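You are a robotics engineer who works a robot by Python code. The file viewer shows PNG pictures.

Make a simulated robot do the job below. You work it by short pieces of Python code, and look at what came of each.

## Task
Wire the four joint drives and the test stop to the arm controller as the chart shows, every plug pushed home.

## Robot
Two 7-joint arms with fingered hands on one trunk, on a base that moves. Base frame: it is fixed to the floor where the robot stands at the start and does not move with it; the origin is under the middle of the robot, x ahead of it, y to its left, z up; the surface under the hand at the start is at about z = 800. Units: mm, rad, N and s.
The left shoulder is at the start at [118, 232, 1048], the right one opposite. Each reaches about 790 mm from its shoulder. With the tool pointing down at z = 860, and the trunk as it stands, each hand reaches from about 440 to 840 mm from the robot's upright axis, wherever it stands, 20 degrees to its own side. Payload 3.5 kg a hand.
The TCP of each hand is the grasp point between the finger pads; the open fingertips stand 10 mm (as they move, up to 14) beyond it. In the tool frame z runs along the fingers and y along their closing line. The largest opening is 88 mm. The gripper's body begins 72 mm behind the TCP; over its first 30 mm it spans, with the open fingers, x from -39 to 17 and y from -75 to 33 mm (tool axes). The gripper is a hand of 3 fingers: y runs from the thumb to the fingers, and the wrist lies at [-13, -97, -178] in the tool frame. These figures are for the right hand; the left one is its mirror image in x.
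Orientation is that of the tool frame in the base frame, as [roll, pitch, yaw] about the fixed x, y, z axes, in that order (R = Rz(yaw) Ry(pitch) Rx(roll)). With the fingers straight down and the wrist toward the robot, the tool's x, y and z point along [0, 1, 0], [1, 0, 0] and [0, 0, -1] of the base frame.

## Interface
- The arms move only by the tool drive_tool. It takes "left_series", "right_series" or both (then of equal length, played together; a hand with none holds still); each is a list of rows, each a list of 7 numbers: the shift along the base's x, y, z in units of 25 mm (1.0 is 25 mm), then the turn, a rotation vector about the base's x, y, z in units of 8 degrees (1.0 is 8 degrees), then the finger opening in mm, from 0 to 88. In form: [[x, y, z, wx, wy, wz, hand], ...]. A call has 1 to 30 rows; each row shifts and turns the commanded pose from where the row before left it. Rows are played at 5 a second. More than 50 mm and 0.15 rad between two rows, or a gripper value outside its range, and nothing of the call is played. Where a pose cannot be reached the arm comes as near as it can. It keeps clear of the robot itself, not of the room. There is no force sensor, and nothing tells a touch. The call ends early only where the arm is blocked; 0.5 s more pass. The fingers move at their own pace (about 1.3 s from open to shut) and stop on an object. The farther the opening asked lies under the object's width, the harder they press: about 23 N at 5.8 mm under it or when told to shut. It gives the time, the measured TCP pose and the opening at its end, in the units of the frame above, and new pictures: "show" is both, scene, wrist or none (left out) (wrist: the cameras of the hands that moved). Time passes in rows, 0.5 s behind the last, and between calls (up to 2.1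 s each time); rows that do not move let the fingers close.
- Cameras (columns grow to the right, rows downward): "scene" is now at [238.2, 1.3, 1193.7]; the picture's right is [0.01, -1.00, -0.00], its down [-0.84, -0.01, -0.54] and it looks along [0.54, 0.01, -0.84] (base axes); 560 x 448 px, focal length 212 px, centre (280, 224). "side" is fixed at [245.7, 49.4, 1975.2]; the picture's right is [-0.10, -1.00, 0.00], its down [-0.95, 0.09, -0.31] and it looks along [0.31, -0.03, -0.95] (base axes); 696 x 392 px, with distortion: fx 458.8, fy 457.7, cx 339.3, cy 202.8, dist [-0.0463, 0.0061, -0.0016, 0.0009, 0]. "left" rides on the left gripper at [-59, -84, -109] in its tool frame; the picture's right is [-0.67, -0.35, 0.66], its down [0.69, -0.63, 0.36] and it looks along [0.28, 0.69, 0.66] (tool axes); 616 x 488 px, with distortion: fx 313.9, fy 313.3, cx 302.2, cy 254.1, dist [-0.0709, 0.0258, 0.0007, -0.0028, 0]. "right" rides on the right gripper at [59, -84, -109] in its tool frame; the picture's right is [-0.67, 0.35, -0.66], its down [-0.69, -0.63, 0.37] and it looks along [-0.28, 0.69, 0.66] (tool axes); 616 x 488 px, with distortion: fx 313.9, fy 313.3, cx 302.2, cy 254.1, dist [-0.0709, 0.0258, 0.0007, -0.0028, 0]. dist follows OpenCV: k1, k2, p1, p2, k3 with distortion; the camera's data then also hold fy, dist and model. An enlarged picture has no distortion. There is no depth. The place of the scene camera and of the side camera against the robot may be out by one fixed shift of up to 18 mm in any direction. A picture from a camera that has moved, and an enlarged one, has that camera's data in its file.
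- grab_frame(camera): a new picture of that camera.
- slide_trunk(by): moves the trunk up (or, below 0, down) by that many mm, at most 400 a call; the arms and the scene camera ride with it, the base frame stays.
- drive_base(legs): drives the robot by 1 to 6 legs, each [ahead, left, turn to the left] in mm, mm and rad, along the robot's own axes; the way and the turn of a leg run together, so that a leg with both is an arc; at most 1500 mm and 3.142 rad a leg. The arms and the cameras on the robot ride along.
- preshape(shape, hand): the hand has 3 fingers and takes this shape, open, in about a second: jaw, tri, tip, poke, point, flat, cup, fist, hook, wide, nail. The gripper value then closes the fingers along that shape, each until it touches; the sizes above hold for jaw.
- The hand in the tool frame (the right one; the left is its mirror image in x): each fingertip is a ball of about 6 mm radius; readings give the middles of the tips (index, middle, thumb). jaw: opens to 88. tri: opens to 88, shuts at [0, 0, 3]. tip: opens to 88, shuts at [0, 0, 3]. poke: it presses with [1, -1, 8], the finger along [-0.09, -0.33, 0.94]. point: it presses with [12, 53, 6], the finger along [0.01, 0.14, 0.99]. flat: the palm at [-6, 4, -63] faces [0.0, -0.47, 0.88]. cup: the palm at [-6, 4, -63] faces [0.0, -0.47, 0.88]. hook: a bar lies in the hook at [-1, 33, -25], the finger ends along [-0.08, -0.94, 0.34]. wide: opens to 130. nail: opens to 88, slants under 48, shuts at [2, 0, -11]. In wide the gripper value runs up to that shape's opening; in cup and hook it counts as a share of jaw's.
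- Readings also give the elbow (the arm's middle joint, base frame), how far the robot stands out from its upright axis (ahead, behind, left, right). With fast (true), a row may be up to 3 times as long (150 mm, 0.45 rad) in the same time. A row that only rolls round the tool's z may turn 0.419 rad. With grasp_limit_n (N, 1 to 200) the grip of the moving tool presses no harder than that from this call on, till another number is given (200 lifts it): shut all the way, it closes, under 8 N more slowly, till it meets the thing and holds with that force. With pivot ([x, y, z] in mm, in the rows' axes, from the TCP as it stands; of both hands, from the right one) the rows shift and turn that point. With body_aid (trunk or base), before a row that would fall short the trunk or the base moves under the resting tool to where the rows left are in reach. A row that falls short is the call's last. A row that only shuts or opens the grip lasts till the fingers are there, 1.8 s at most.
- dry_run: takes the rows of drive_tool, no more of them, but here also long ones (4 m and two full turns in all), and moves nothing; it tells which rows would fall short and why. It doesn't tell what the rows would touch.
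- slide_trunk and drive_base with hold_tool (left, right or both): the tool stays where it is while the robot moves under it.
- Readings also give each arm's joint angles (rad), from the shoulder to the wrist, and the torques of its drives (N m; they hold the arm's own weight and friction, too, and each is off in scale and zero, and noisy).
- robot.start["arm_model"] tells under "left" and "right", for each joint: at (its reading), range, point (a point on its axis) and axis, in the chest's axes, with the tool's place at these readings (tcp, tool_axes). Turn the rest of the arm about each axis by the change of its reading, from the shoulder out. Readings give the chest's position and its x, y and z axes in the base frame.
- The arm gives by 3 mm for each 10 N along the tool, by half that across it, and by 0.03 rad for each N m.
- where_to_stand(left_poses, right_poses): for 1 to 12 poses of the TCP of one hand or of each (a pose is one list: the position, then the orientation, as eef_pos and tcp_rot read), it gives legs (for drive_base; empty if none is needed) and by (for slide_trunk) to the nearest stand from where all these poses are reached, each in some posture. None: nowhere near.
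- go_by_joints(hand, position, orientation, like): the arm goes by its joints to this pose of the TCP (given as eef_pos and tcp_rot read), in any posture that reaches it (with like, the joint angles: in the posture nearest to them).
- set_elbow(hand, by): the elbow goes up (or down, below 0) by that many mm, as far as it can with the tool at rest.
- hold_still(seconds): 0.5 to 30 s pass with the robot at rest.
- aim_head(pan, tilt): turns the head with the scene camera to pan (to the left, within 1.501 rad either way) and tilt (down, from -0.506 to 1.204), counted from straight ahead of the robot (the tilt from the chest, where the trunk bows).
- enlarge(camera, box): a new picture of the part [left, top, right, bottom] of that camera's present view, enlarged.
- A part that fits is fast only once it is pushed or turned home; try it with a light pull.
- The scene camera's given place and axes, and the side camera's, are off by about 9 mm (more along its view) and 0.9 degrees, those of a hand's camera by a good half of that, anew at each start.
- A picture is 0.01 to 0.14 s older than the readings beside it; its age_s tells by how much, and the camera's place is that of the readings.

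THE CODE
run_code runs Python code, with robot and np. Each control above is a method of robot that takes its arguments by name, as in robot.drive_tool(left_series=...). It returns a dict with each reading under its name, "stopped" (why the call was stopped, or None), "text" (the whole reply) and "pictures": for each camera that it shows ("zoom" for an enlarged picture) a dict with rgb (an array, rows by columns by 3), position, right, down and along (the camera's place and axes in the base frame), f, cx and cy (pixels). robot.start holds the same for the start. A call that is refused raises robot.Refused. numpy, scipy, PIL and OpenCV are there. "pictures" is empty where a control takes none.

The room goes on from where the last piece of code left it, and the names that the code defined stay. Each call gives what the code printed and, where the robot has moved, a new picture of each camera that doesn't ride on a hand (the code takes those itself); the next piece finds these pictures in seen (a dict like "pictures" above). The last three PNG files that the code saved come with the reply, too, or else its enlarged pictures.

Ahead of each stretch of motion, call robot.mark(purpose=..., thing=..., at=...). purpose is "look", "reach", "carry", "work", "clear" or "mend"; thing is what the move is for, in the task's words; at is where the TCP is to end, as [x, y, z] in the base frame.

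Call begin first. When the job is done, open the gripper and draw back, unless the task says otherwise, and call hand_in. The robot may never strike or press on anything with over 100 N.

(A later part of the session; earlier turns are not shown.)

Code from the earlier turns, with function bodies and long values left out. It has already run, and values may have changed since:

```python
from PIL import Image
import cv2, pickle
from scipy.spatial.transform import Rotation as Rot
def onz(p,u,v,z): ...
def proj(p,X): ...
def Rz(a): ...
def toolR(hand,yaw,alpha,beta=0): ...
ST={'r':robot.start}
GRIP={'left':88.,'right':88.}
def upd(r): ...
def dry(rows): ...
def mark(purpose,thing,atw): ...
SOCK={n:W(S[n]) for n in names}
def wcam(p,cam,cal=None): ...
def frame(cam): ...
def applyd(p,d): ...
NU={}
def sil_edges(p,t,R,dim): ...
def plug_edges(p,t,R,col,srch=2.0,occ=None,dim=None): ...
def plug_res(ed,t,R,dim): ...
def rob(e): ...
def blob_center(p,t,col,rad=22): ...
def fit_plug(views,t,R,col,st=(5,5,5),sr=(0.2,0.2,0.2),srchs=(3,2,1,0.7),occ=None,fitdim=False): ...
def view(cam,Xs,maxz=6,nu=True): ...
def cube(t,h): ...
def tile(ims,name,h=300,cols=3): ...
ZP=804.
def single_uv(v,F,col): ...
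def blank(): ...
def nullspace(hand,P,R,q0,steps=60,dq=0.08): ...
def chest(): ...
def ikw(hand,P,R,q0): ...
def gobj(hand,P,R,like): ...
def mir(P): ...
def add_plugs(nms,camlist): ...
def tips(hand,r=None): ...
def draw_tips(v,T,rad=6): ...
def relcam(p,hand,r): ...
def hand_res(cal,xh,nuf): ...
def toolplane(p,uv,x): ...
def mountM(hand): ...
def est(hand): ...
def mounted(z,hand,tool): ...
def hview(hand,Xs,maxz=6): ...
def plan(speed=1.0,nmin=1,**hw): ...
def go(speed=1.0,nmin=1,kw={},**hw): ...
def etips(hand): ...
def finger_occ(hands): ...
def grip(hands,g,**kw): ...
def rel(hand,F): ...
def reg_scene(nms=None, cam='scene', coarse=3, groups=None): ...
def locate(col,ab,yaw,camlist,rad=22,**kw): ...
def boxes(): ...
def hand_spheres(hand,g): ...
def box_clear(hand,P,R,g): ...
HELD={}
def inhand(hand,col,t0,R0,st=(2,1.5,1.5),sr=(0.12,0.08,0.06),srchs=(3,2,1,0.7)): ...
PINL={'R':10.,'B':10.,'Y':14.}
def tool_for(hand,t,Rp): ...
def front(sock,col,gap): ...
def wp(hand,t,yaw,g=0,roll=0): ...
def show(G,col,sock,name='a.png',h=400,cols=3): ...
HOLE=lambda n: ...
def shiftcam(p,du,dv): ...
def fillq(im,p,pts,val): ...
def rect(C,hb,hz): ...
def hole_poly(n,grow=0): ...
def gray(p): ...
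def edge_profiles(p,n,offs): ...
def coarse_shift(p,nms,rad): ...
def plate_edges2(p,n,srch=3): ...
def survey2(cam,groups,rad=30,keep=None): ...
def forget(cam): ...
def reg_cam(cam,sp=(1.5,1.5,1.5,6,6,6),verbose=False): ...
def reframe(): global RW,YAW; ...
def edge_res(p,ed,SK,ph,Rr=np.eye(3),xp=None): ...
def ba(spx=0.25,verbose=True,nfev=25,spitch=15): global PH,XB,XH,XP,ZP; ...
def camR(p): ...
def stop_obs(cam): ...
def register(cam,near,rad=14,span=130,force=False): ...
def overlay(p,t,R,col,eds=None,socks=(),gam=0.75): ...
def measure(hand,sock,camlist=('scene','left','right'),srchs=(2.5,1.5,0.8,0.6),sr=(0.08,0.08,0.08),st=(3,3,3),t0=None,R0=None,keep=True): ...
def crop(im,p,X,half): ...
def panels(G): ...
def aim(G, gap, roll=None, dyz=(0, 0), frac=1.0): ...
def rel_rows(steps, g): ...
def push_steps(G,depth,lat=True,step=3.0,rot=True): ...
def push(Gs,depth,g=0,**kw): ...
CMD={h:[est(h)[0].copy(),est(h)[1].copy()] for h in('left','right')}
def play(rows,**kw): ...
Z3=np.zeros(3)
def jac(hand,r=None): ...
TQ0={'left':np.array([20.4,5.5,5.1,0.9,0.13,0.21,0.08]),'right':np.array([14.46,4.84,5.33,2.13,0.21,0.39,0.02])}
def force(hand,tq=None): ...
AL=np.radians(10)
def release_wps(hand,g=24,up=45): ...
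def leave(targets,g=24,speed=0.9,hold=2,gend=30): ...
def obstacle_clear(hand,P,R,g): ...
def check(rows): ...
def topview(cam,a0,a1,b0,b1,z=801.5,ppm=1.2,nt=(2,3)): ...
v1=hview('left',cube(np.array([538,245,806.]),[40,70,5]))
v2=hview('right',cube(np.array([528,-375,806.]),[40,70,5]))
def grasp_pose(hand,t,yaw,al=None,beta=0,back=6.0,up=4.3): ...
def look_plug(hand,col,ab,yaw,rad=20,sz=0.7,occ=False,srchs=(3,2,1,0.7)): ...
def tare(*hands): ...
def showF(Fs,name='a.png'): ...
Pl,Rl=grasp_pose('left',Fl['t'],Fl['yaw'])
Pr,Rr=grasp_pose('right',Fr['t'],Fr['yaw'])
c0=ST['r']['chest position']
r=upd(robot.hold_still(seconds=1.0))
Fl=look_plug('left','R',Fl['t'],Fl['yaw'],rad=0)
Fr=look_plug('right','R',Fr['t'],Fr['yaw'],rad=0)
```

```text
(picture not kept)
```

```python
def close_on(Fs,tol=0.7):
    rows={}
    for h,F in Fs.items():
        P,R=est(h); Pn,Rn_=grasp_pose(h,F['t'],F['yaw'],**F.get('kw',{})); d=Pn-P; w=Rot.from_matrix(Rn_@R.T).as_rotvec()
        n=max(1,int(np.ceil(max(np.linalg.norm(w)/0.1,np.linalg.norm(d)/6))))
        rows[h]=rel_rows([(d/n,w/n)]*n,GRIP[h])
    N=max(len(v) for v in rows.values())
    for h in rows: rows[h]+=rel_rows([(Z3,Z3)]*(N-len(rows[h])),GRIP[h])+rel_rows([(Z3,Z3)],18)+rel_rows([(Z3,Z3)],0)
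    tare(*Fs); r=play(rows); out=[]
    for h,F in Fs.items():
        print(h,'g',r[h+'_gripper_width'],r[h+'_fingertips'],'force',force(h))
        P,R=est(h); Rp=R.T@Rz(F['yaw']); t0=R.T@(F['t']-P); t0[1]=-0.8
        G=inhand(h,F['col'],t0,toolR(h,0,AL).T,st=(1.2,1.2,1.0),sr=(0.06,0.05,0.08)); G['col']=F['col']; out.append(G)
    showF(out); return out
Gs=close_on({'left':Fl,'right':Fr})
```

```text
read-cmd {'left': [3.2, -0.6, 0.7], 'right': [0.6, 2.0, -2.0]}
left g 14.3 [[-9.8, 9.0, 2.1], [9.6, 12.7, 2.4], [0.6, -10.2, 0.7]] force [ 0.75 -0.37 -4.35]
left in hand [3.79 0.93 3.1 ] roll,pitch,yaw [-0.11 -1.51 -8.  ] [4] 0.7 sd [0.53 0.4  0.65] [1.79 2.13 1.61]
right g 14.9 [[7.1, 10.0, 2.4], [-9.4, 11.4, 1.8], [1.4, -10.2, 1.3]] force [-0.94  0.26 -0.45]
right in hand [-3.91  1.13  4.01] roll,pitch,yaw [-2.31 -1.01  3.28] [4] 0.32 sd [0.52 0.39 0.61] [2.07 1.96 1.76]
at 60 s; pictures: scene, side, a.png
```

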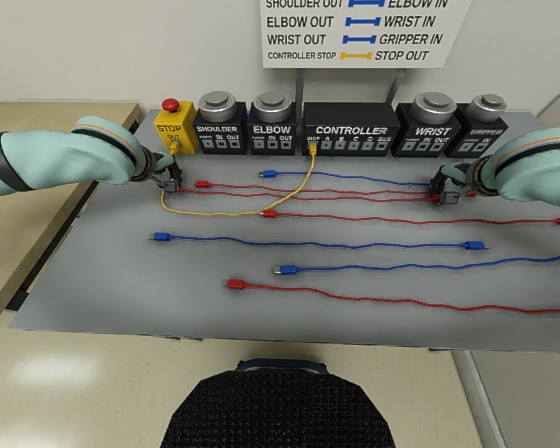

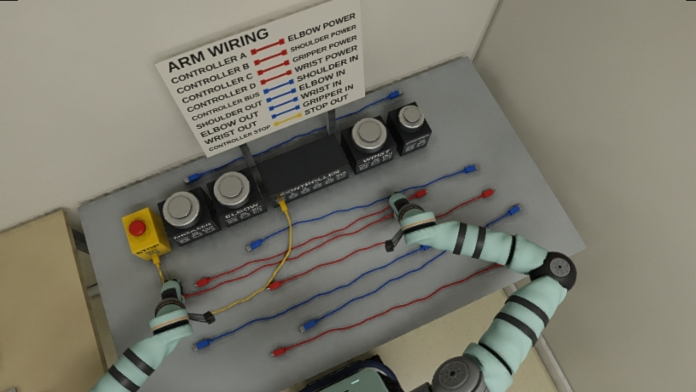

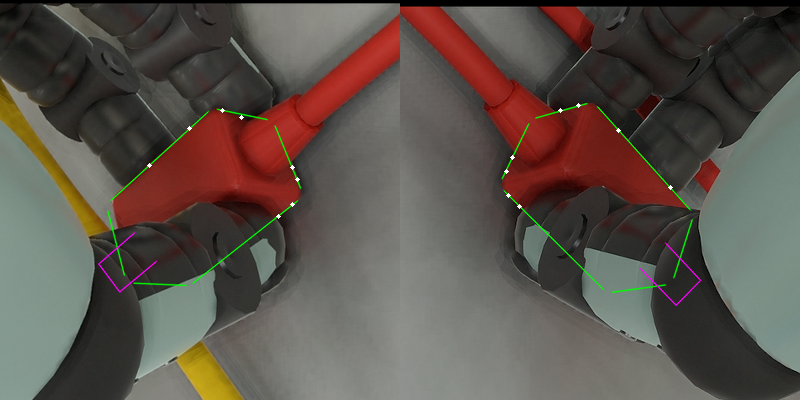

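```python
mark('mend','red cable, grip made square',est('left')[0]+[0,0,2])
rows={'left':rel_rows([(np.array([0,0.3,1.4]),Z3),(np.array([0,0.3,1.2]),Z3),(Z3,Z3)],19)+rel_rows([(Z3,Z3)],0),'right':rel_rows([(np.array([0,0,1.0]),Z3),(np.array([0,0,0.6]),Z3),(Z3,Z3)],19)+rel_rows([(Z3,Z3)],0)}
r=play(rows); out=[]
for h in('left','right'):
    print(h,'g',r[h+'_gripper_width'],r[h+'_fingertips'],'force',force(h))
    G=inhand(h,'R',np.array([4*(1 if h=='left' else -1),-0.5,5.5]),toolR(h,0,AL).T,st=(1.5,1.2,1.2),sr=(0.06,0.05,0.08)); G['col']='R'; out.append(G)
showF(out)
```

```text
read-cmd {'left': [2.4, -1.5, 0.2], 'right': [1.4, 2.6, -1.0]}
left g 11.3 [[-4.2, 8.7, 3.7], [8.8, 9.6, 4.1], [0.9, -15.8, 3.0]] force [-0.16  0.06 -0.28]
left in hand [ 4.25 -2.22  6.33] roll,pitch,yaw [-0.57  0.03 -2.62] [4] 0.18 sd [0.54 0.42 0.71] [1.81 1.99 1.54]
right g 12.8 [[5.0, 9.1, 3.2], [-9.9, 9.0, 2.9], [-0.1, -16.2, 2.3]] force [-0.   -0.08 -0.66]
right in hand [-4.09 -2.61  7.2 ] roll,pitch,yaw [0.21 0.2  0.28] [4] 0.23 sd [0.54 0.4  0.67] [1.98 1.98 1.7 ]
at 62 s; pictures: scene, side, a.png
```

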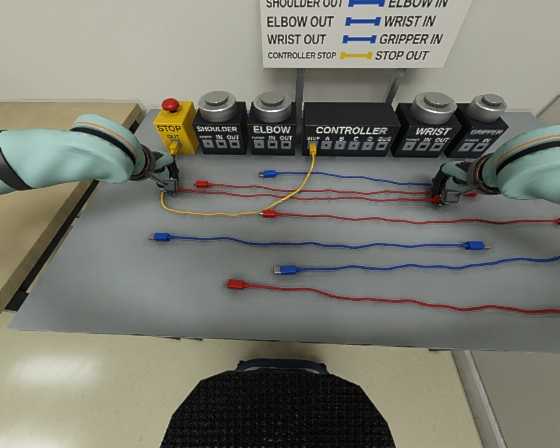

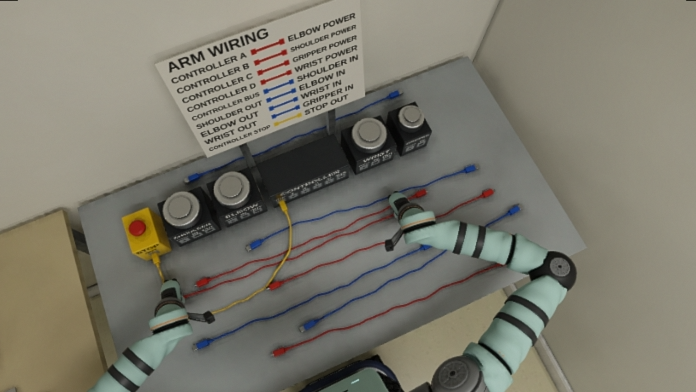

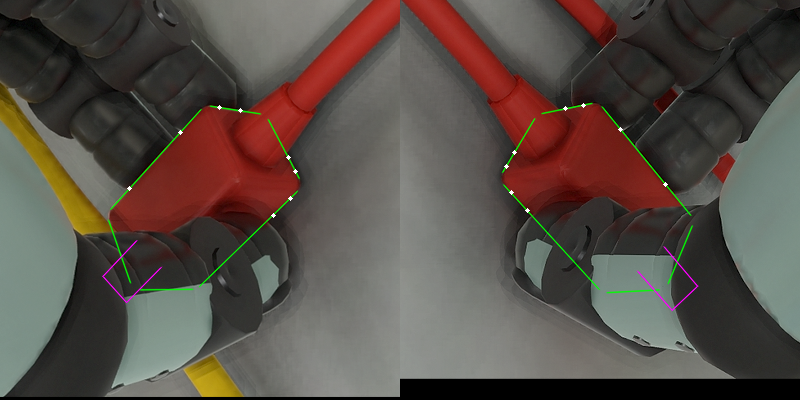

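```python
def grasp_pose(hand,t,yaw,al=None,beta=0,back=5.8,up=5.8):
    al=AL if al is None else al
    R=toolR(hand,yaw,al,beta*(1 if hand=='right' else -1)); d=np.array([np.cos(yaw),np.sin(yaw),0])
    return np.array(t)-d*back+[0,0,up]+R[:,1]*1.0,R
def plugpos(h):
    P,R=est(h); return P+R@HELD[h]['t']
pl,pr=plugpos('left'),plugpos('right')
tl=front('eP','R',7); tr=front('cA','R',7)
Lw=[wp('left',pl+[0,-30,5],88),wp('left',pl+[5,-60,55],75),wp('left',tl+[-35,25,30],10),wp('left',tl+[-12,0,2],0),wp('left',tl,0)]
Rw=[wp('right',pr+[0,8,30],-90),wp('right',pr+[15,60,60],-70),wp('right',tr+[-35,-25,30],-10),wp('right',tr+[-12,0,2],0),wp('right',tr,0)]
rows=plan(speed=0.8,left=Lw,right=Rw); print(len(rows['left']),dry(rows),check(rows))
```

```text
16 every row is in reach
left fingertips at the last pose, as now bent (base frame): [[569.0, 256.0, 836.0], [582.0, 261.0, 837.0], [565.0, 281.0, 837.0]]
right fingertips at the last pose, as now bent (base frame): [[615.0, 115.0, 838.0], [629.0, 120.0, 841.0], [627.0, 93.0, 840.0]] {'left': (np.float64(19.0), 15), 'right': (np.float64(20.7), 15), 'hands': 81, 'span': 583}
at 62 s; pictures: scene, side
```

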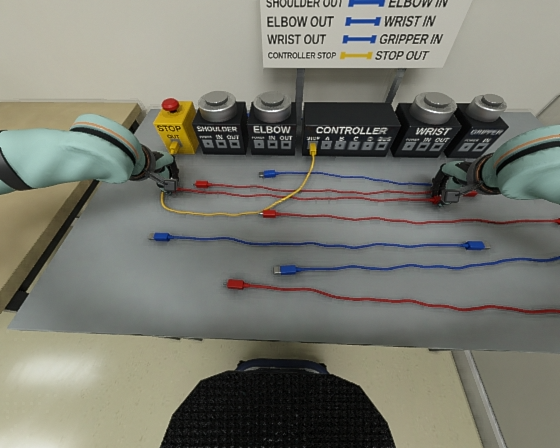

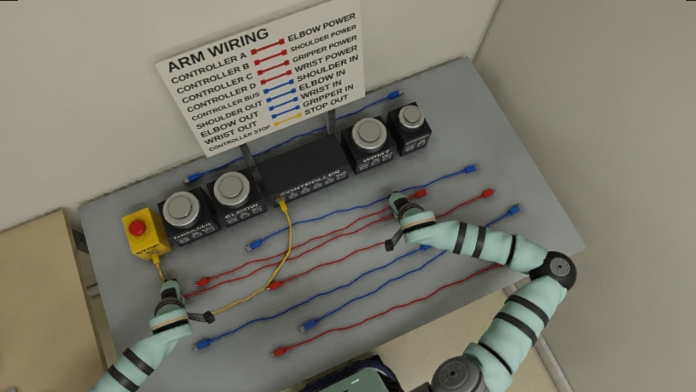

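```python
Lw[0]=wp('left',pl+[0,-21,6],88); Lw[1]=wp('left',pl+[3,-45,55],78)
mark('carry','red cable to ELBOW POWER and CONTROLLER A',Lw[-1][0])
r=go(speed=0.8,left=Lw,right=Rw); tare('left','right')
GL=measure('left','eP'); GR=measure('right','cA'); tile(panels(GL)+panels(GR),'a.png',h=400)
```

```text
read-cmd {'left': [2.7, 1.0, 0.5], 'right': [1.7, 0.9, -0.7]}
left err [0.31 2.55 0.29] [-0.17  0.01 -0.1 ] g 4.6 q567 [2.124, -1.271, -0.552]
right err [ 0.31 -1.75  0.29] [ 0.48  0.02 -0.21] g 8.1 q567 [2.035, -1.497, -0.517]
left eP tip-socket [-5.48  5.04  1.57] +- [0.17 0.2  0.22] rpy [ 4.2  -3.22  5.1 ] +- [0.94 0.55 0.41] n [4, 3, 2] rms 0.29
   in hand [ 5.96 -2.78  6.03] [ 3.82 -3.29  2.62] tool [624.88  74.92 839.96] vs read [-0.26 -0.18 -0.73] [('scene', ['sI', 'sO', 'eP', 'eI', 'eO']), ('left', ['eP', 'eI', 'eO']), ('right', ['sI', 'sO', 'eP', 'eI'])]
right cA tip-socket [-3.62  0.97  1.31] +- [0.08 0.32 0.24] rpy [-2.15 -0.59  4.16] +- [1.29 0.52 0.59] n [5, 2, 4] rms 0.19
   in hand [-6.94 -2.41  6.56] [-2.5  -0.38  4.66] tool [625.48 -91.73 841.27] vs read [ 0.46  0.76 -0.3 ] [('scene', ['sI', 'sO', 'eP', 'eI', 'eO', 'cS', 'cA', 'cB', 'cC', 'cD']), ('left', ['eP', 'eI', 'eO', 'cS', 'cA', 'cC']), ('right', ['sI', 'sO', 'eP', 'eI', 'cA', 'cB'])]
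at 66 s; pictures: scene, side, a.png
```

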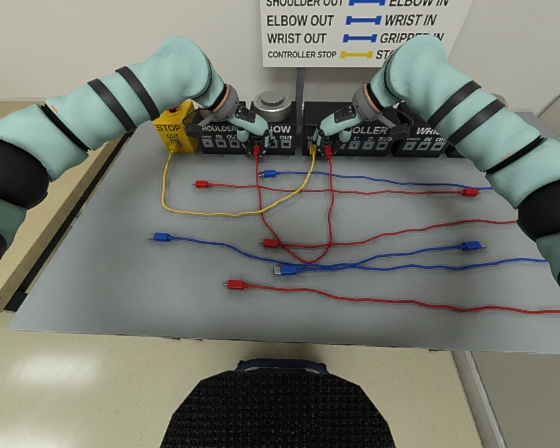

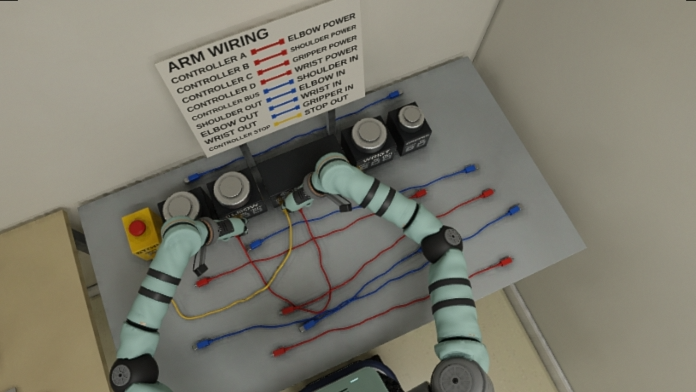

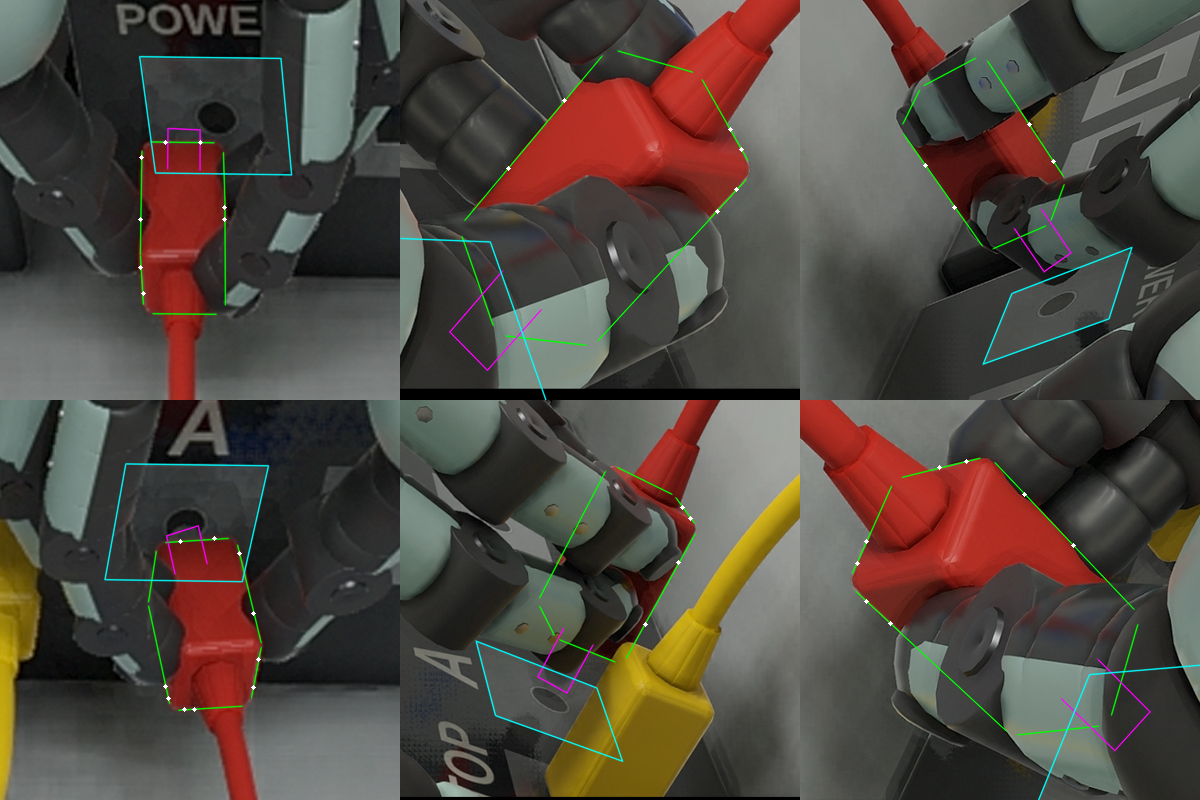

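```python
print(ST['r']['left_fingertips'],ST['r']['right_fingertips'])
for h,G in(('left',GL),('right',GR)):
    T=np.array(ST['r'][h+'_fingertips']); t,Rr=G['rel']; print(h,(T-t)@Rr)
v=view('right',cube(GL['t']+[0,0,25],45)); v2=view('scene',cube(GL['t']+[0,0,25],45)); tile([v['rgb'],v2['rgb']],'a.png',h=448)
```

```text
[[-6.1, 3.9, 3.2], [13.0, 7.0, 2.8], [1.2, -12.9, 1.8]] [[1.6, 7.1, 2.5], [-9.9, 9.0, 2.9], [-4.4, -12.9, 2.6]]
left [[-12.59  -6.03   1.83]
 [  6.19  -9.77   4.69]
 [ -4.77  10.56   2.94]]
right [[ -8.3   10.1    3.  ]
 [  3.22  11.     4.59]
 [ -4.02 -10.33   3.03]]
at 66 s; pictures: a.png
```

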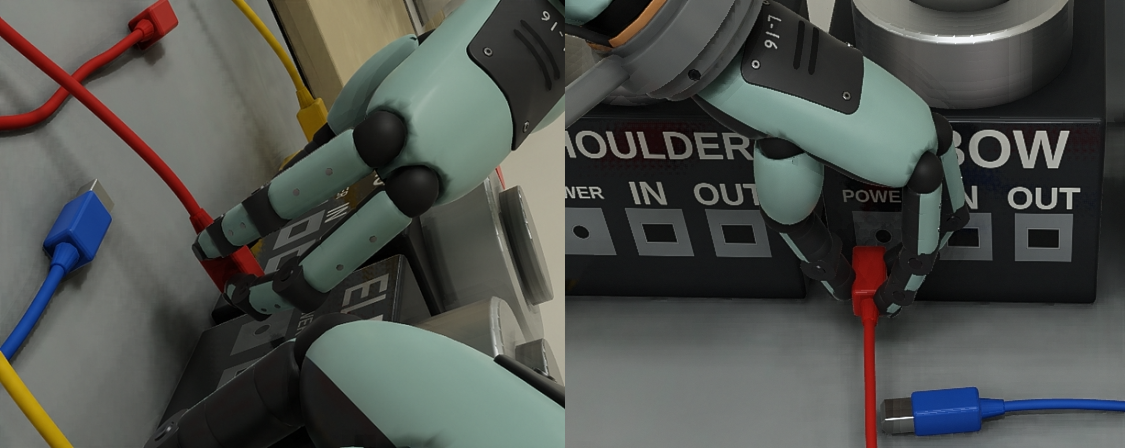

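```python
def adjust(Gs,gap=2.5,frac=1.0,n=3,bias=None):
    rows={};want={}
    for G in Gs:
        h=G['hand']; P,R=est(h); Pn,Rn_=aim(G,gap,frac=frac); d=Pn-P; w=Rot.from_matrix(Rn_@R.T).as_rotvec()
        fr=np.array([.35,.4,.25]) if n==3 else np.ones(n)/n
        rows[h]=rel_rows([(d*f_,w*f_) for f_ in fr],GRIP[h]); want[h]=(G['tool'][0]+d,d)
    r=play(rows); out=[]
    for G in Gs:
        G2=measure(G['hand'],G['sock']); print('   asked',want[G['hand']][1],'tool miss',G2['tool'][0]-want[G['hand']][0],'F',force(G['hand'])); out.append(G2)
    tile(sum([panels(G) for G in out],[]),'a.png',h=400 if len(out)==1 else 330); return out
mark('carry','red cable to ELBOW POWER and CONTROLLER A',aim(GL,2.5)[0])
GL,GR=adjust([GL,GR])
```

```text
read-cmd {'left': [2.7, -0.7, 0.3], 'right': [1.5, 1.1, -1.6]}
left eP tip-socket [-4.65  2.12 -0.77] +- [0.11 0.25 0.25] rpy [1.08 0.98 6.87] +- [1.26 0.54 0.47] n [5, 4, 3] rms 0.55
   in hand [ 4.15 -2.77  5.83] [ 0.46 -2.44  8.88] tool [627.65  71.67 839.84] vs read [-0.35  0.61 -0.87] [('scene', ['sI', 'sO', 'eP', 'eI', 'eO']), ('left', ['eP', 'eI', 'eO']), ('right', ['eP', 'eI'])]
   asked [ 2.9  -2.37  0.25] tool miss [-0.12 -0.87 -0.38] F [ 0.28 -0.79 -1.14]
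right cA tip-socket [-2.75 -0.6  -0.1 ] +- [0.13 0.3  0.27] rpy [-5.   -1.54 -1.53] +- [1.16 0.61 0.55] n [3, 2, 3] rms 0.2
   in hand [-6.54 -1.75  6.63] [-4.81 -2.06  2.89] tool [626.88 -91.05 839.59] vs read [ 0.73 -0.13 -0.03] [('scene', ['sI', 'sO', 'eP', 'eI', 'eO', 'cS', 'cA', 'cB', 'cC', 'cD']), ('left', ['eP', 'eI', 'eO', 'cA', 'cC', 'cD']), ('right', ['eP', 'eI', 'cA', 'cB'])]
   asked [ 1.3   1.34 -1.02] tool miss [ 0.1  -0.67 -0.66] F [ 0.65  0.88 -0.98]
at 67 s; pictures: scene, side, a.png
```

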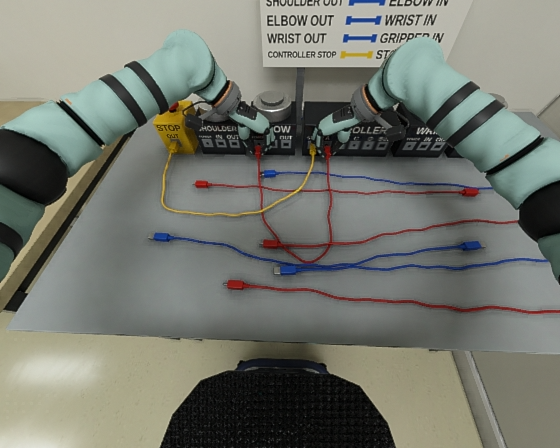

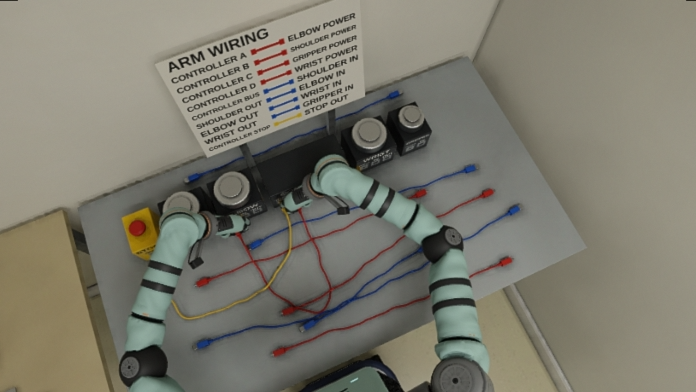

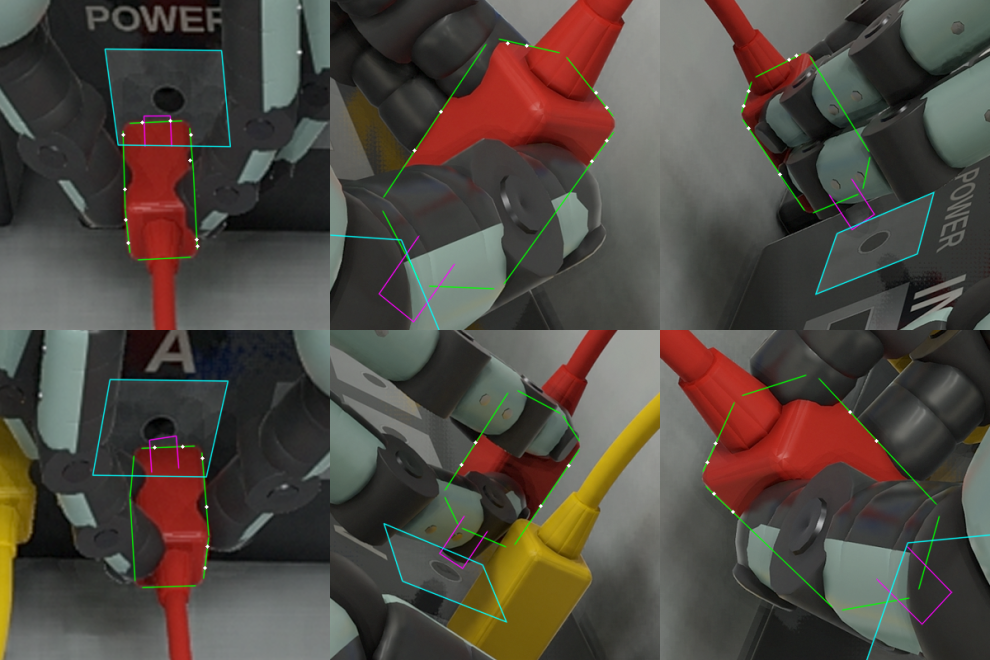

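```python
print(ST['r']['left_fingertips'],ST['r']['right_fingertips'])
def adjust(Gs,gap=2.5,frac=1.0,n=3,**kw):
    rows={};want={}
    for G in Gs:
        h=G['hand']; P,R=est(h); Pn,Rn_=aim(G,gap,frac=frac if np.isscalar(frac) else frac[h]); d=Pn-P; w=Rot.from_matrix(Rn_@R.T).as_rotvec()
        fr=np.array([.35,.4,.25]) if n==3 else np.ones(n)/n
        rows[h]=rel_rows([(d*f_,w*f_) for f_ in fr],GRIP[h]); want[h]=(G['tool'][0]+d,d)
    r=play(rows,**kw); out=[]
    for G in Gs:
        G2=measure(G['hand'],G['sock']); h=G['hand']; T=np.array(r[h+'_fingertips'])
        print('   asked',want[h][1],'tool miss',G2['tool'][0]-want[h][0],'F',force(h),'g',r[h+'_gripper_width'],'tips on plug',((T-G2['rel'][0])@G2['rel'][1]).round(1).tolist()); out.append(G2)
    tile(sum([panels(G) for G in out],[]),'a.png',h=400 if len(out)==1 else 330); return out
GL,GR=adjust([GL,GR],frac={'left':0.5,'right':0.5},grasp_limit_n=12)
```

```text
[[-2.8, 5.0, 1.8], [7.1, 7.8, 3.0], [-1.2, -13.9, 1.9]] [[5.9, 4.4, 2.4], [-9.9, 9.0, 2.9], [-3.5, -12.0, 1.4]]
read-cmd {'left': [2.1, -0.5, -0.0], 'right': [1.2, -0.2, -0.1]}
left eP tip-socket [-1.78 -2.13 -0.52] +- [0.12 0.26 0.25] rpy [ 4.37  0.44 -0.78] +- [1.28 0.57 0.46] n [4, 3, 3] rms 0.32
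   in hand [ 4.84 -2.42  6.19] [ 3.78 -2.11  5.12] tool [629.43  71.36 840.12] vs read [ 0.19  0.48 -0.85] [('scene', ['sI', 'sO', 'eP', 'eI', 'eO']), ('left', ['eP', 'eI', 'eO']), ('right', ['sO', 'eP', 'eI'])]
   asked [ 1.82 -0.38  0.54] tool miss [-0.05  0.07 -0.26] F [ 0.   -0.61 -1.02] g 6.8 tips on plug [[-10.9, -7.5, 1.7], [2.5, -10.8, 3.4], [-4.3, 11.0, 3.6]]
right cA tip-socket [-4.84 -6.19  0.33] +- [0.09 0.23 0.26] rpy [ -1.86  -1.75 -12.45] +- [0.95 0.57 0.48] n [4, 4, 3] rms 0.37
   in hand [-4.99 -2.49  6.49] [-1.56 -2.7  -8.61] tool [626.98 -91.53 840.06] vs read [ 0.85  0.46 -1.59] [('scene', ['sI', 'sO', 'eP', 'eI', 'eO', 'cS', 'cA', 'cB', 'cC', 'cD']), ('left', ['eP', 'eI', 'eO', 'cA', 'cD']), ('right', ['sO', 'eP', 'eI', 'cA', 'cB'])]
   asked [0.28 0.2  0.54] tool miss [-0.18 -0.67 -0.07] F [0.11 0.03 0.1 ] g 9.1 tips on plug [[-11.6, 8.2, 3.4], [3.4, 11.2, 4.6], [-4.3, -10.6, 3.8]]
at 68 s; pictures: scene, side, a.png
```

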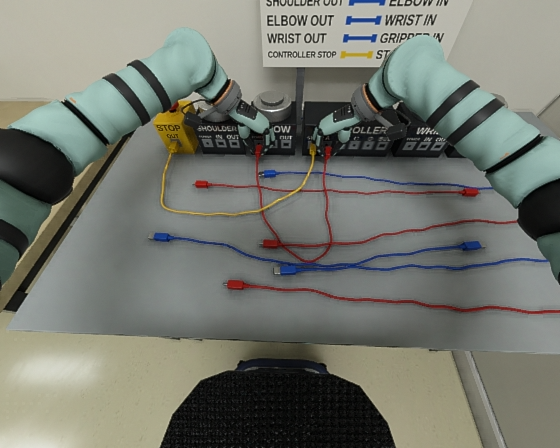

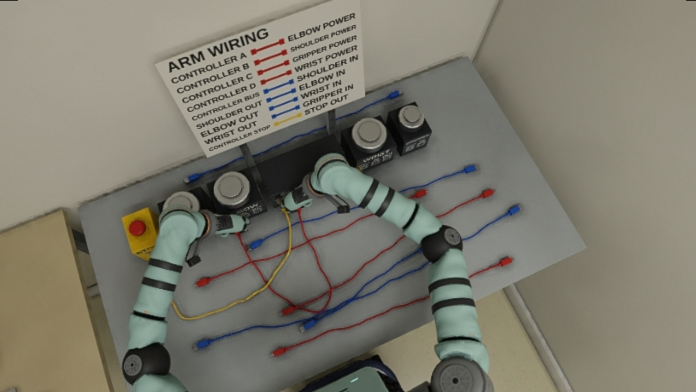

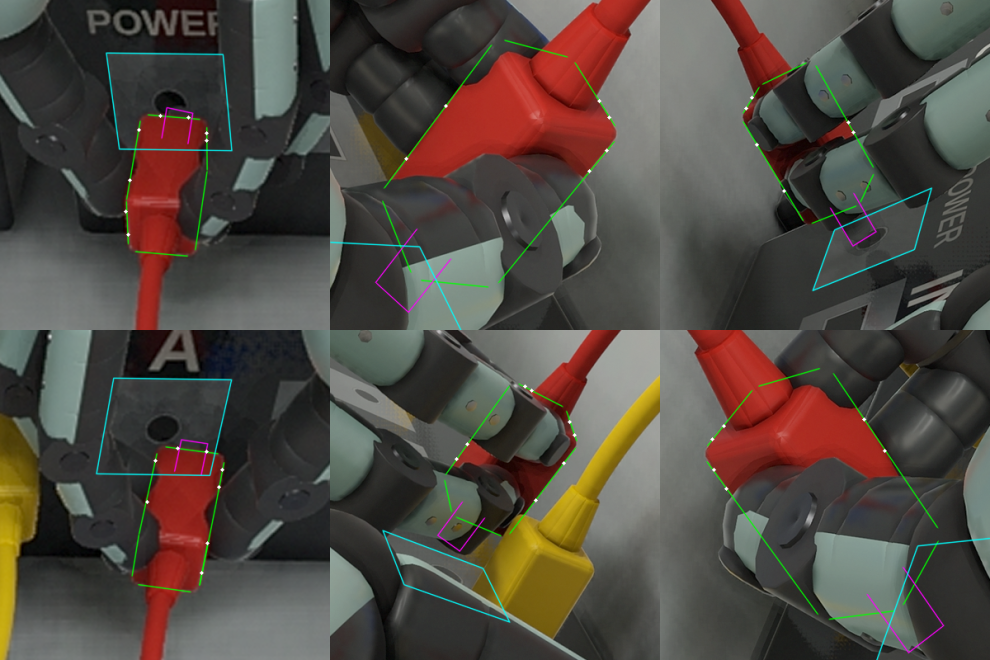

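```python
ims=[]
for i in range(4):
    r=upd(robot.hold_still(seconds=0.5)); print(r['clock'],r['left_gripper_width'],r['left_fingertips'],r['right_gripper_width'],r['right_fingertips'])
    for h in('left','right'):
        G=inhand(h,'R',HELD[h]['t'],HELD[h]['R'],st=(2,1,0.5),sr=(0.03,0.03,0.15)); G['col']='R'
    v=view('scene',cube(np.array([630,-92,838.]),24)); ims.append(crop((255*(v['rgb']/255.)**0.7).astype(np.uint8),v,np.array([630,-92,838.]),32))
tile(ims,'a.png',h=330,cols=4)
```

```text
69.0 6.3 [[-5.0, 4.7, 2.9], [8.6, 8.3, 4.0], [1.2, -12.6, 2.6]] 9.2 [[5.4, 6.6, 3.3], [-10.5, 8.2, 2.9], [0.5, -11.9, 2.1]]
left in hand [ 5.08 -2.58  6.29] roll,pitch,yaw [ 3.76 -2.18  2.96] [3] 0.12 sd [0.27 0.34 0.43] [1.67 1.61 1.51]
right in hand [-5.   -2.55  6.52] roll,pitch,yaw [-1.55 -2.68 -9.28] [3] 0.07 sd [0.31 0.41 0.43] [1.71 1.65 1.84]
69.5 6.2 [[-5.0, 4.7, 2.9], [8.6, 8.3, 4.0], [1.2, -12.6, 2.6]] 9.3 [[5.4, 6.6, 3.3], [-10.5, 8.2, 2.9], [0.5, -11.9, 2.1]]
left in hand [ 5.13 -2.57  6.33] roll,pitch,yaw [ 3.74 -2.22  2.97] [3] 0.09 sd [0.27 0.34 0.43] [1.68 1.61 1.51]
right in hand [-5.   -2.66  6.51] roll,pitch,yaw [-1.59 -2.5  -9.87] [3] 0.14 sd [0.31 0.4  0.43] [1.71 1.64 1.8 ]
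70.0 6.2 [[-5.0, 4.7, 2.9], [8.6, 8.3, 4.0], [1.2, -12.6, 2.6]] 10.6 [[5.4, 6.6, 3.3], [-10.5, 8.2, 2.9], [0.2, -12.8, 1.5]]
left in hand [ 5.15 -2.55  6.36] roll,pitch,yaw [ 3.72 -2.26  2.96] [3] 0.08 sd [0.27 0.34 0.43] [1.68 1.61 1.51]
right in hand [-5.37 -2.5   6.45] roll,pitch,yaw [-1.73 -2.16 -8.65] [3] 0.25 sd [0.31 0.38 0.43] [1.7  1.62 1.7 ]
70.5 6.2 [[-5.0, 4.7, 2.9], [8.6, 8.3, 4.0], [1.2, -12.6, 2.6]] 10.6 [[5.4, 6.6, 3.3], [-10.5, 8.2, 2.9], [0.2, -12.8, 1.5]]
left in hand [ 5.16 -2.53  6.38] roll,pitch,yaw [ 3.7  -2.29  2.97] [3] 0.08 sd [0.27 0.34 0.43] [1.68 1.61 1.5 ]
right in hand [-5.34 -2.52  6.39] roll,pitch,yaw [-1.84 -1.86 -8.41] [3] 0.25 sd [0.31 0.38 0.44] [1.7  1.62 1.7 ]
at 70 s; pictures: scene, side, a.png
```

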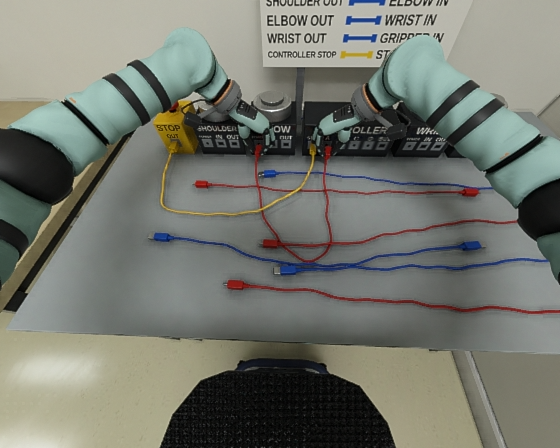

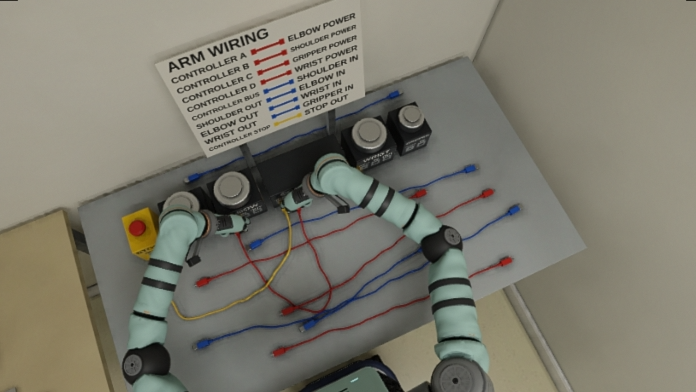

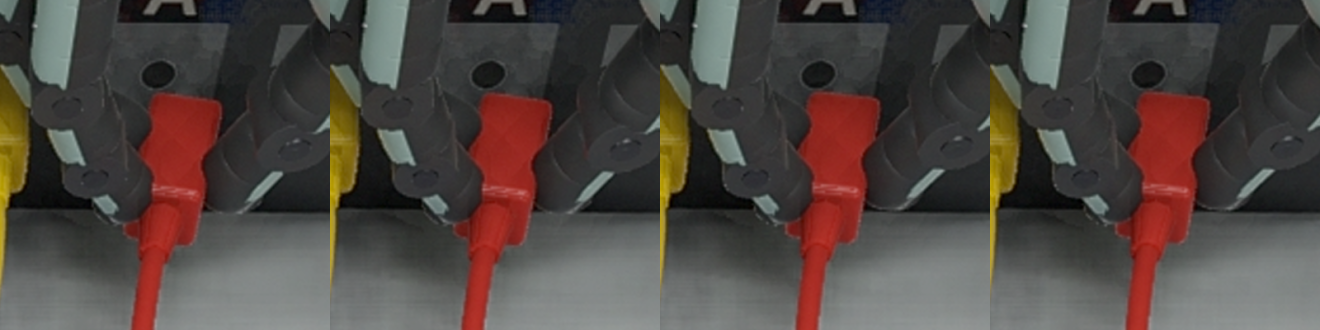

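```python
GL=measure('left','eP'); GR=measure('right','cA')
GL,GR=adjust([GL,GR],gap=2.0,frac={'left':0.8,'right':0.9})
```

```text
left eP tip-socket [-1.48 -3.06 -0.69] +- [0.12 0.23 0.24] rpy [ 4.28  0.52 -3.22] +- [1.22 0.55 0.46] n [3, 3, 3] rms 0.29
   in hand [ 5.11 -2.49  6.4 ] [ 3.74 -2.02  2.64] tool [629.47  71.41 840.19] vs read [ 0.12  0.52 -0.78] [('scene', ['sI', 'sO', 'eP', 'eI', 'eO']), ('left', ['eP', 'eI', 'eO']), ('right', ['sO', 'eP', 'eI'])]
right cA tip-socket [-4.44 -5.76  0.75] +- [0.09 0.24 0.25] rpy [ -2.9   -2.59 -11.96] +- [1.   0.54 0.49] n [4, 4, 3] rms 0.43
   in hand [-5.37 -2.27  6.45] [-2.59 -3.58 -8.12] tool [626.97 -91.51 840.  ] vs read [ 0.82  0.42 -1.61] [('scene', ['sI', 'sO', 'eP', 'eI', 'eO', 'cS', 'cA', 'cB', 'cC', 'cD']), ('left', ['eP', 'eI', 'eO', 'cA', 'cD']), ('right', ['sO', 'eP', 'eI', 'cA', 'cB'])]
read-cmd {'left': [1.5, 0.4, -0.3], 'right': [1.2, 0.4, -0.8]}
left eP tip-socket [-3.29  0.64  0.66] +- [0.21 0.25 0.28] rpy [6.03 0.5  0.58] +- [1.43 0.56 0.47] n [4, 3, 3] rms 0.44
   in hand [ 4.87 -2.49  6.03] [ 5.34 -1.83  3.88] tool [627.97  73.23 841.1 ] vs read [-0.14 -0.24 -0.01] [('scene', ['sI', 'sO', 'eP', 'eI', 'eO']), ('left', ['eP', 'eI']), ('right', [])]
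   asked [-0.52  1.71  0.42] tool miss [-0.97  0.1   0.49] F [-0.37 -0.25 -0.57] g 7.1 tips on plug [[-10.7, -6.3, 2.3], [2.7, -10.7, 3.6], [-3.4, 10.6, 1.9]]
right cA tip-socket [-2.04  2.39 -1.31] +- [0.09 0.33 0.3 ] rpy [-3.73  1.36  3.85] +- [1.31 0.63 0.61] n [4, 3, 3] rms 0.4
   in hand [-6.   -2.3   6.89] [-3.81 -2.03 -3.33] tool [628.07 -91.18 840.44] vs read [ 0.24  0.07 -1.22] [('scene', ['sI', 'sO', 'eP', 'eI', 'eO', 'cS', 'cA', 'cB', 'cC', 'cD']), ('left', ['eP', 'eI', 'cA', 'cB']), ('right', ['cA', 'cB'])]
   asked [1.76 0.15 0.62] tool miss [-0.65  0.19 -0.17] F [-0.64  0.98 -2.14] g 9.1 tips on plug [[-11.7, 6.7, 4.0], [2.1, 12.1, 4.6], [-3.4, -10.4, 3.4]]
at 72 s; pictures: scene, side, a.png
```

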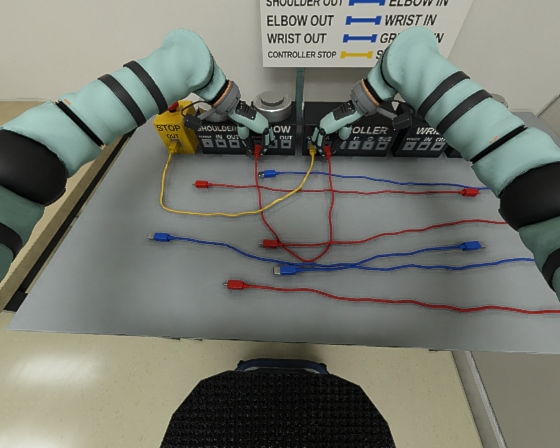

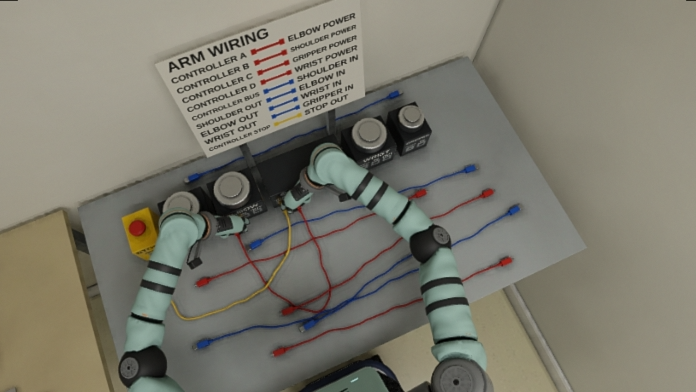

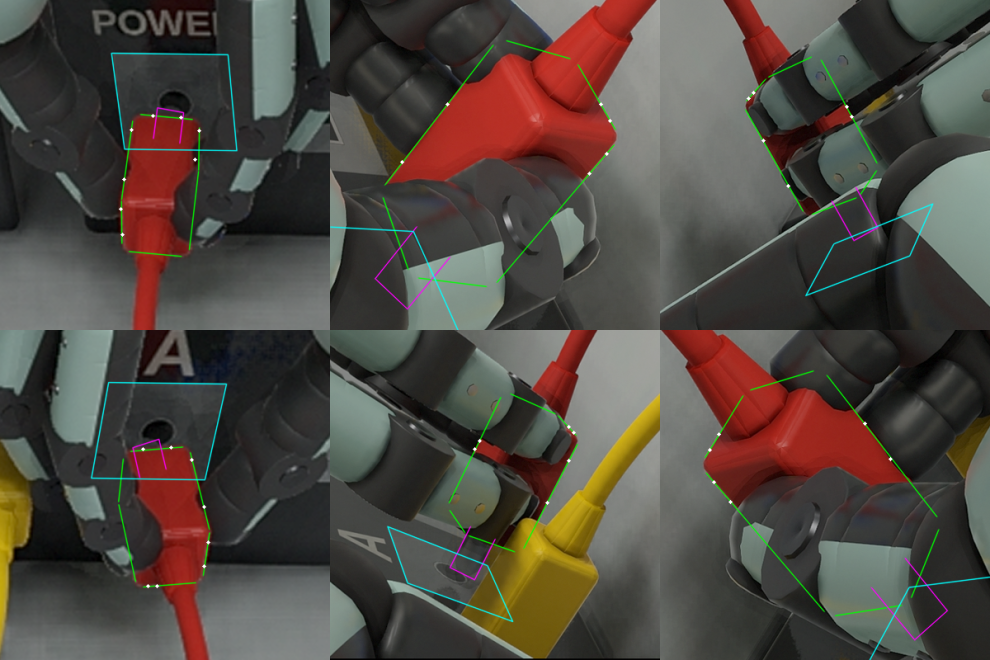

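```python
def report(G):
    h=G['hand']; r=ST['r']; T=np.array(r[h+'_fingertips'])
    print('   F',force(h),'g',r[h+'_gripper_width'],'tips on plug',((T-G['rel'][0])@G['rel'][1]).round(1).tolist())
def step(moves,Gs,**kw):
    # moves: hand -> list of shifts
    N=max(len(v) for v in moves.values())
    r=play({h:rel_rows([(np.array(d,float),Z3) for d in v]+[(Z3,Z3)]*(N-len(v)),GRIP[h]) for h,v in moves.items()},**kw); out=[]
    for G in Gs:
        h=G['hand']; t0=None
        if h in moves and G['err'][0]+sum(d[0] for d in moves[h])>PINL[G['col']]-1.5 or G['err'][0]>PINL[G['col']]-1:
            t0=SOCK[G['sock']]-[14.6,0,0]; P,R=est(h); HELD[h]['t']=R.T@(t0-P-(G['tool'][0]-G['read'] if 'read' in G else 0))
        G2=measure(h,G['sock']); G2['read']=est(h)[0]; report(G2); out.append(G2)
    tile(sum([panels(G) for G in out],[]),'a.png',h=400 if len(out)==1 else 330); return out
def lat(G,n=2): return [np.array([0,-G['err'][1],-G['err'][2]])/n]*n
def fwd(x,n): return [np.array([x/n,0,0])]*n
mark('work','red plugs into ELBOW POWER and CONTROLLER A',aim(GL,-10)[0])
GL,GR=step({'left':lat(GL)+fwd(-GL['err'][0]+3,3),'right':lat(GR)},[GL,GR])
```

```text
read-cmd {'left': [2.3, -0.3, 1.1], 'right': [1.9, 0.8, -0.4]}
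left eP tip-socket [2.85 0.33 0.24] +- [0.14 0.24 0.28] rpy [5.26 1.61 1.92] +- [1.16 0.63 0.5 ] n [5, 3, 3] rms 0.48
   in hand [ 4.15 -2.09  6.35] [ 4.54 -0.74  5.32] tool [634.82  72.69 841.54] vs read [-0.39  0.62 -0.3 ] [('scene', ['sI', 'sO', 'eP', 'eI', 'eO']), ('left', ['eP', 'eI']), ('right', ['sI'])]
   F [ 3.09 -0.18 -0.53] g 7.6 tips on plug [[-9.6, -7.2, 2.1], [3.1, -10.4, 3.9], [-3.6, 11.7, 3.0]]
right cA tip-socket [-1.66  0.66  0.08] +- [0.09 0.34 0.32] rpy [-2.85  1.41  3.53] +- [1.32 0.67 0.63] n [4, 3, 3] rms 0.44
   in hand [-5.77 -2.11  7.02] [-2.84 -2.05 -3.53] tool [628.68 -92.92 841.99] vs read [ 0.07  0.35 -1.36] [('scene', ['sI', 'sO', 'eP', 'eI', 'eO', 'cS', 'cA', 'cB', 'cC', 'cD']), ('left', ['eP', 'eI', 'cS', 'cA', 'cB']), ('right', ['sI', 'cS', 'cA', 'cB'])]
   F [-0.51  0.24 -0.54] g 8.7 tips on plug [[-11.4, 7.5, 2.7], [2.3, 12.0, 4.6], [-5.2, -11.5, 4.1]]
at 73 s; pictures: scene, side, a.png
```

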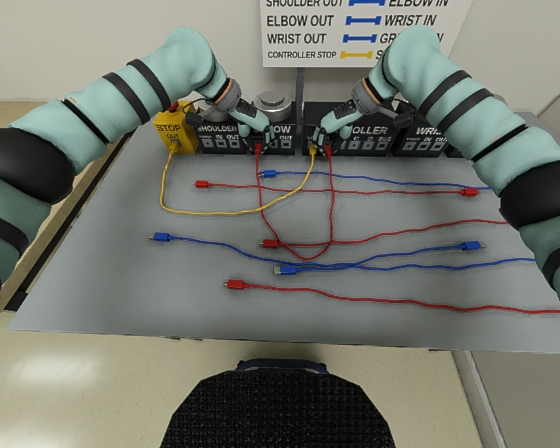

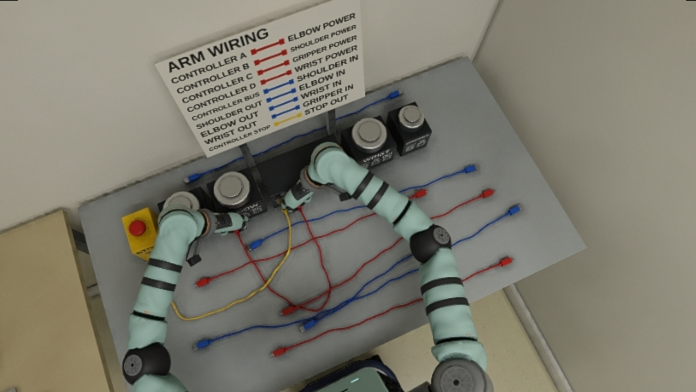

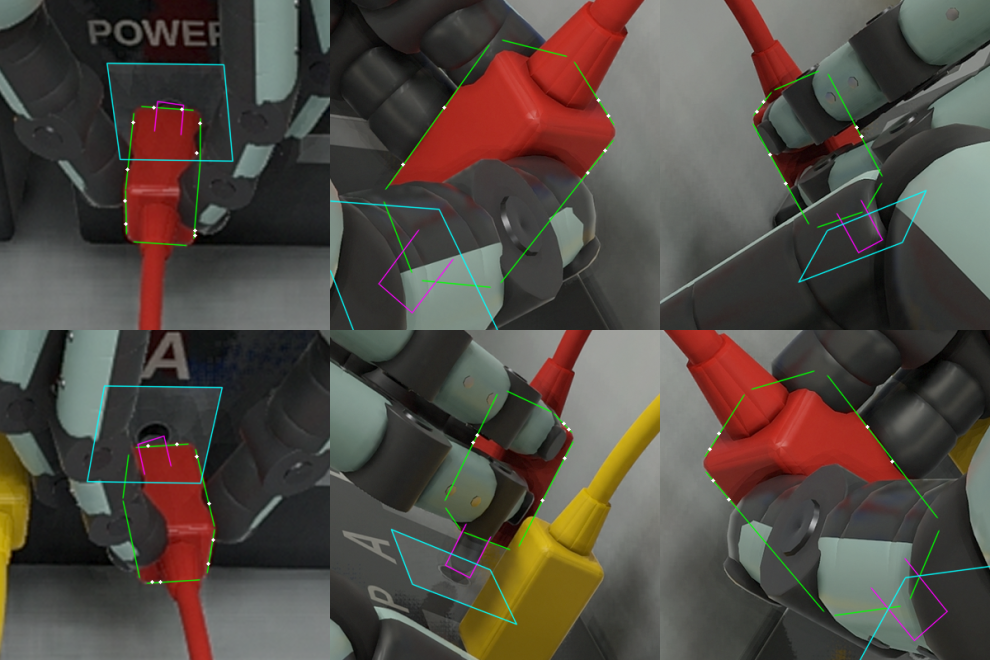

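```python
def align_steps(G,n=2):
    # shift of the hand that lines the plug's body up with its hole
    c=G['t']-SOCK[G['sock']]; return [np.array([0,-c[1],-c[2]])/n]*n
al_=align_steps(GL)
GL,GR=step({'left':[al_[0]*0.7+[2,0,0],al_[1]*0.7+[2.5,0,0]]+fwd(6.5,3),'right':lat(GR)+fwd(-GR['err'][0]+3.8,3)},[GL,GR])
```

```text
read-cmd {'left': [-0.0, -1.4, 1.1], 'right': [-0.1, 1.5, 0.0]}
left eP tip-socket [9.16 0.7  0.32] +- [0.26 0.28 0.4 ] rpy [6.24 0.27 3.52] +- [1.14 0.85 0.54] n [6, 4, 2] rms 0.62
   in hand [ 1.81 -1.71  5.72] [ 5.53 -2.04  7.13] tool [643.58  72.68 840.7 ] vs read [-0.35  1.28 -0.56] [('scene', ['sI', 'sO', 'eP', 'eI', 'eO']), ('left', ['eP']), ('right', ['sO'])]
   F [ 7.82  0.27 -0.08] g 8.5 tips on plug [[-7.4, -6.8, 2.1], [5.9, -10.3, 4.0], [-2.9, 10.2, 2.1]]
right cA tip-socket [ 1.53 -0.14  0.04] +- [0.09 0.33 0.33] rpy [-3.04  3.53  0.41] +- [1.2  0.68 0.6 ] n [4, 3, 3] rms 0.4
   in hand [-4.35 -1.78  7.03] [-2.87  0.06 -6.68] tool [633.31 -92.56 842.97] vs read [ 1.3   0.62 -0.71] [('scene', ['sI', 'sO', 'eP', 'eI', 'eO', 'cS', 'cA', 'cB', 'cC', 'cD']), ('left', ['eP', 'cS', 'cA']), ('right', ['sO', 'cA', 'cB'])]
   F [ 2.1   0.28 -1.13] g 9.2 tips on plug [[-11.0, 8.2, 2.6], [2.9, 11.9, 4.9], [-5.2, -10.3, 3.0]]
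at 75 s; pictures: scene, side, a.png
```

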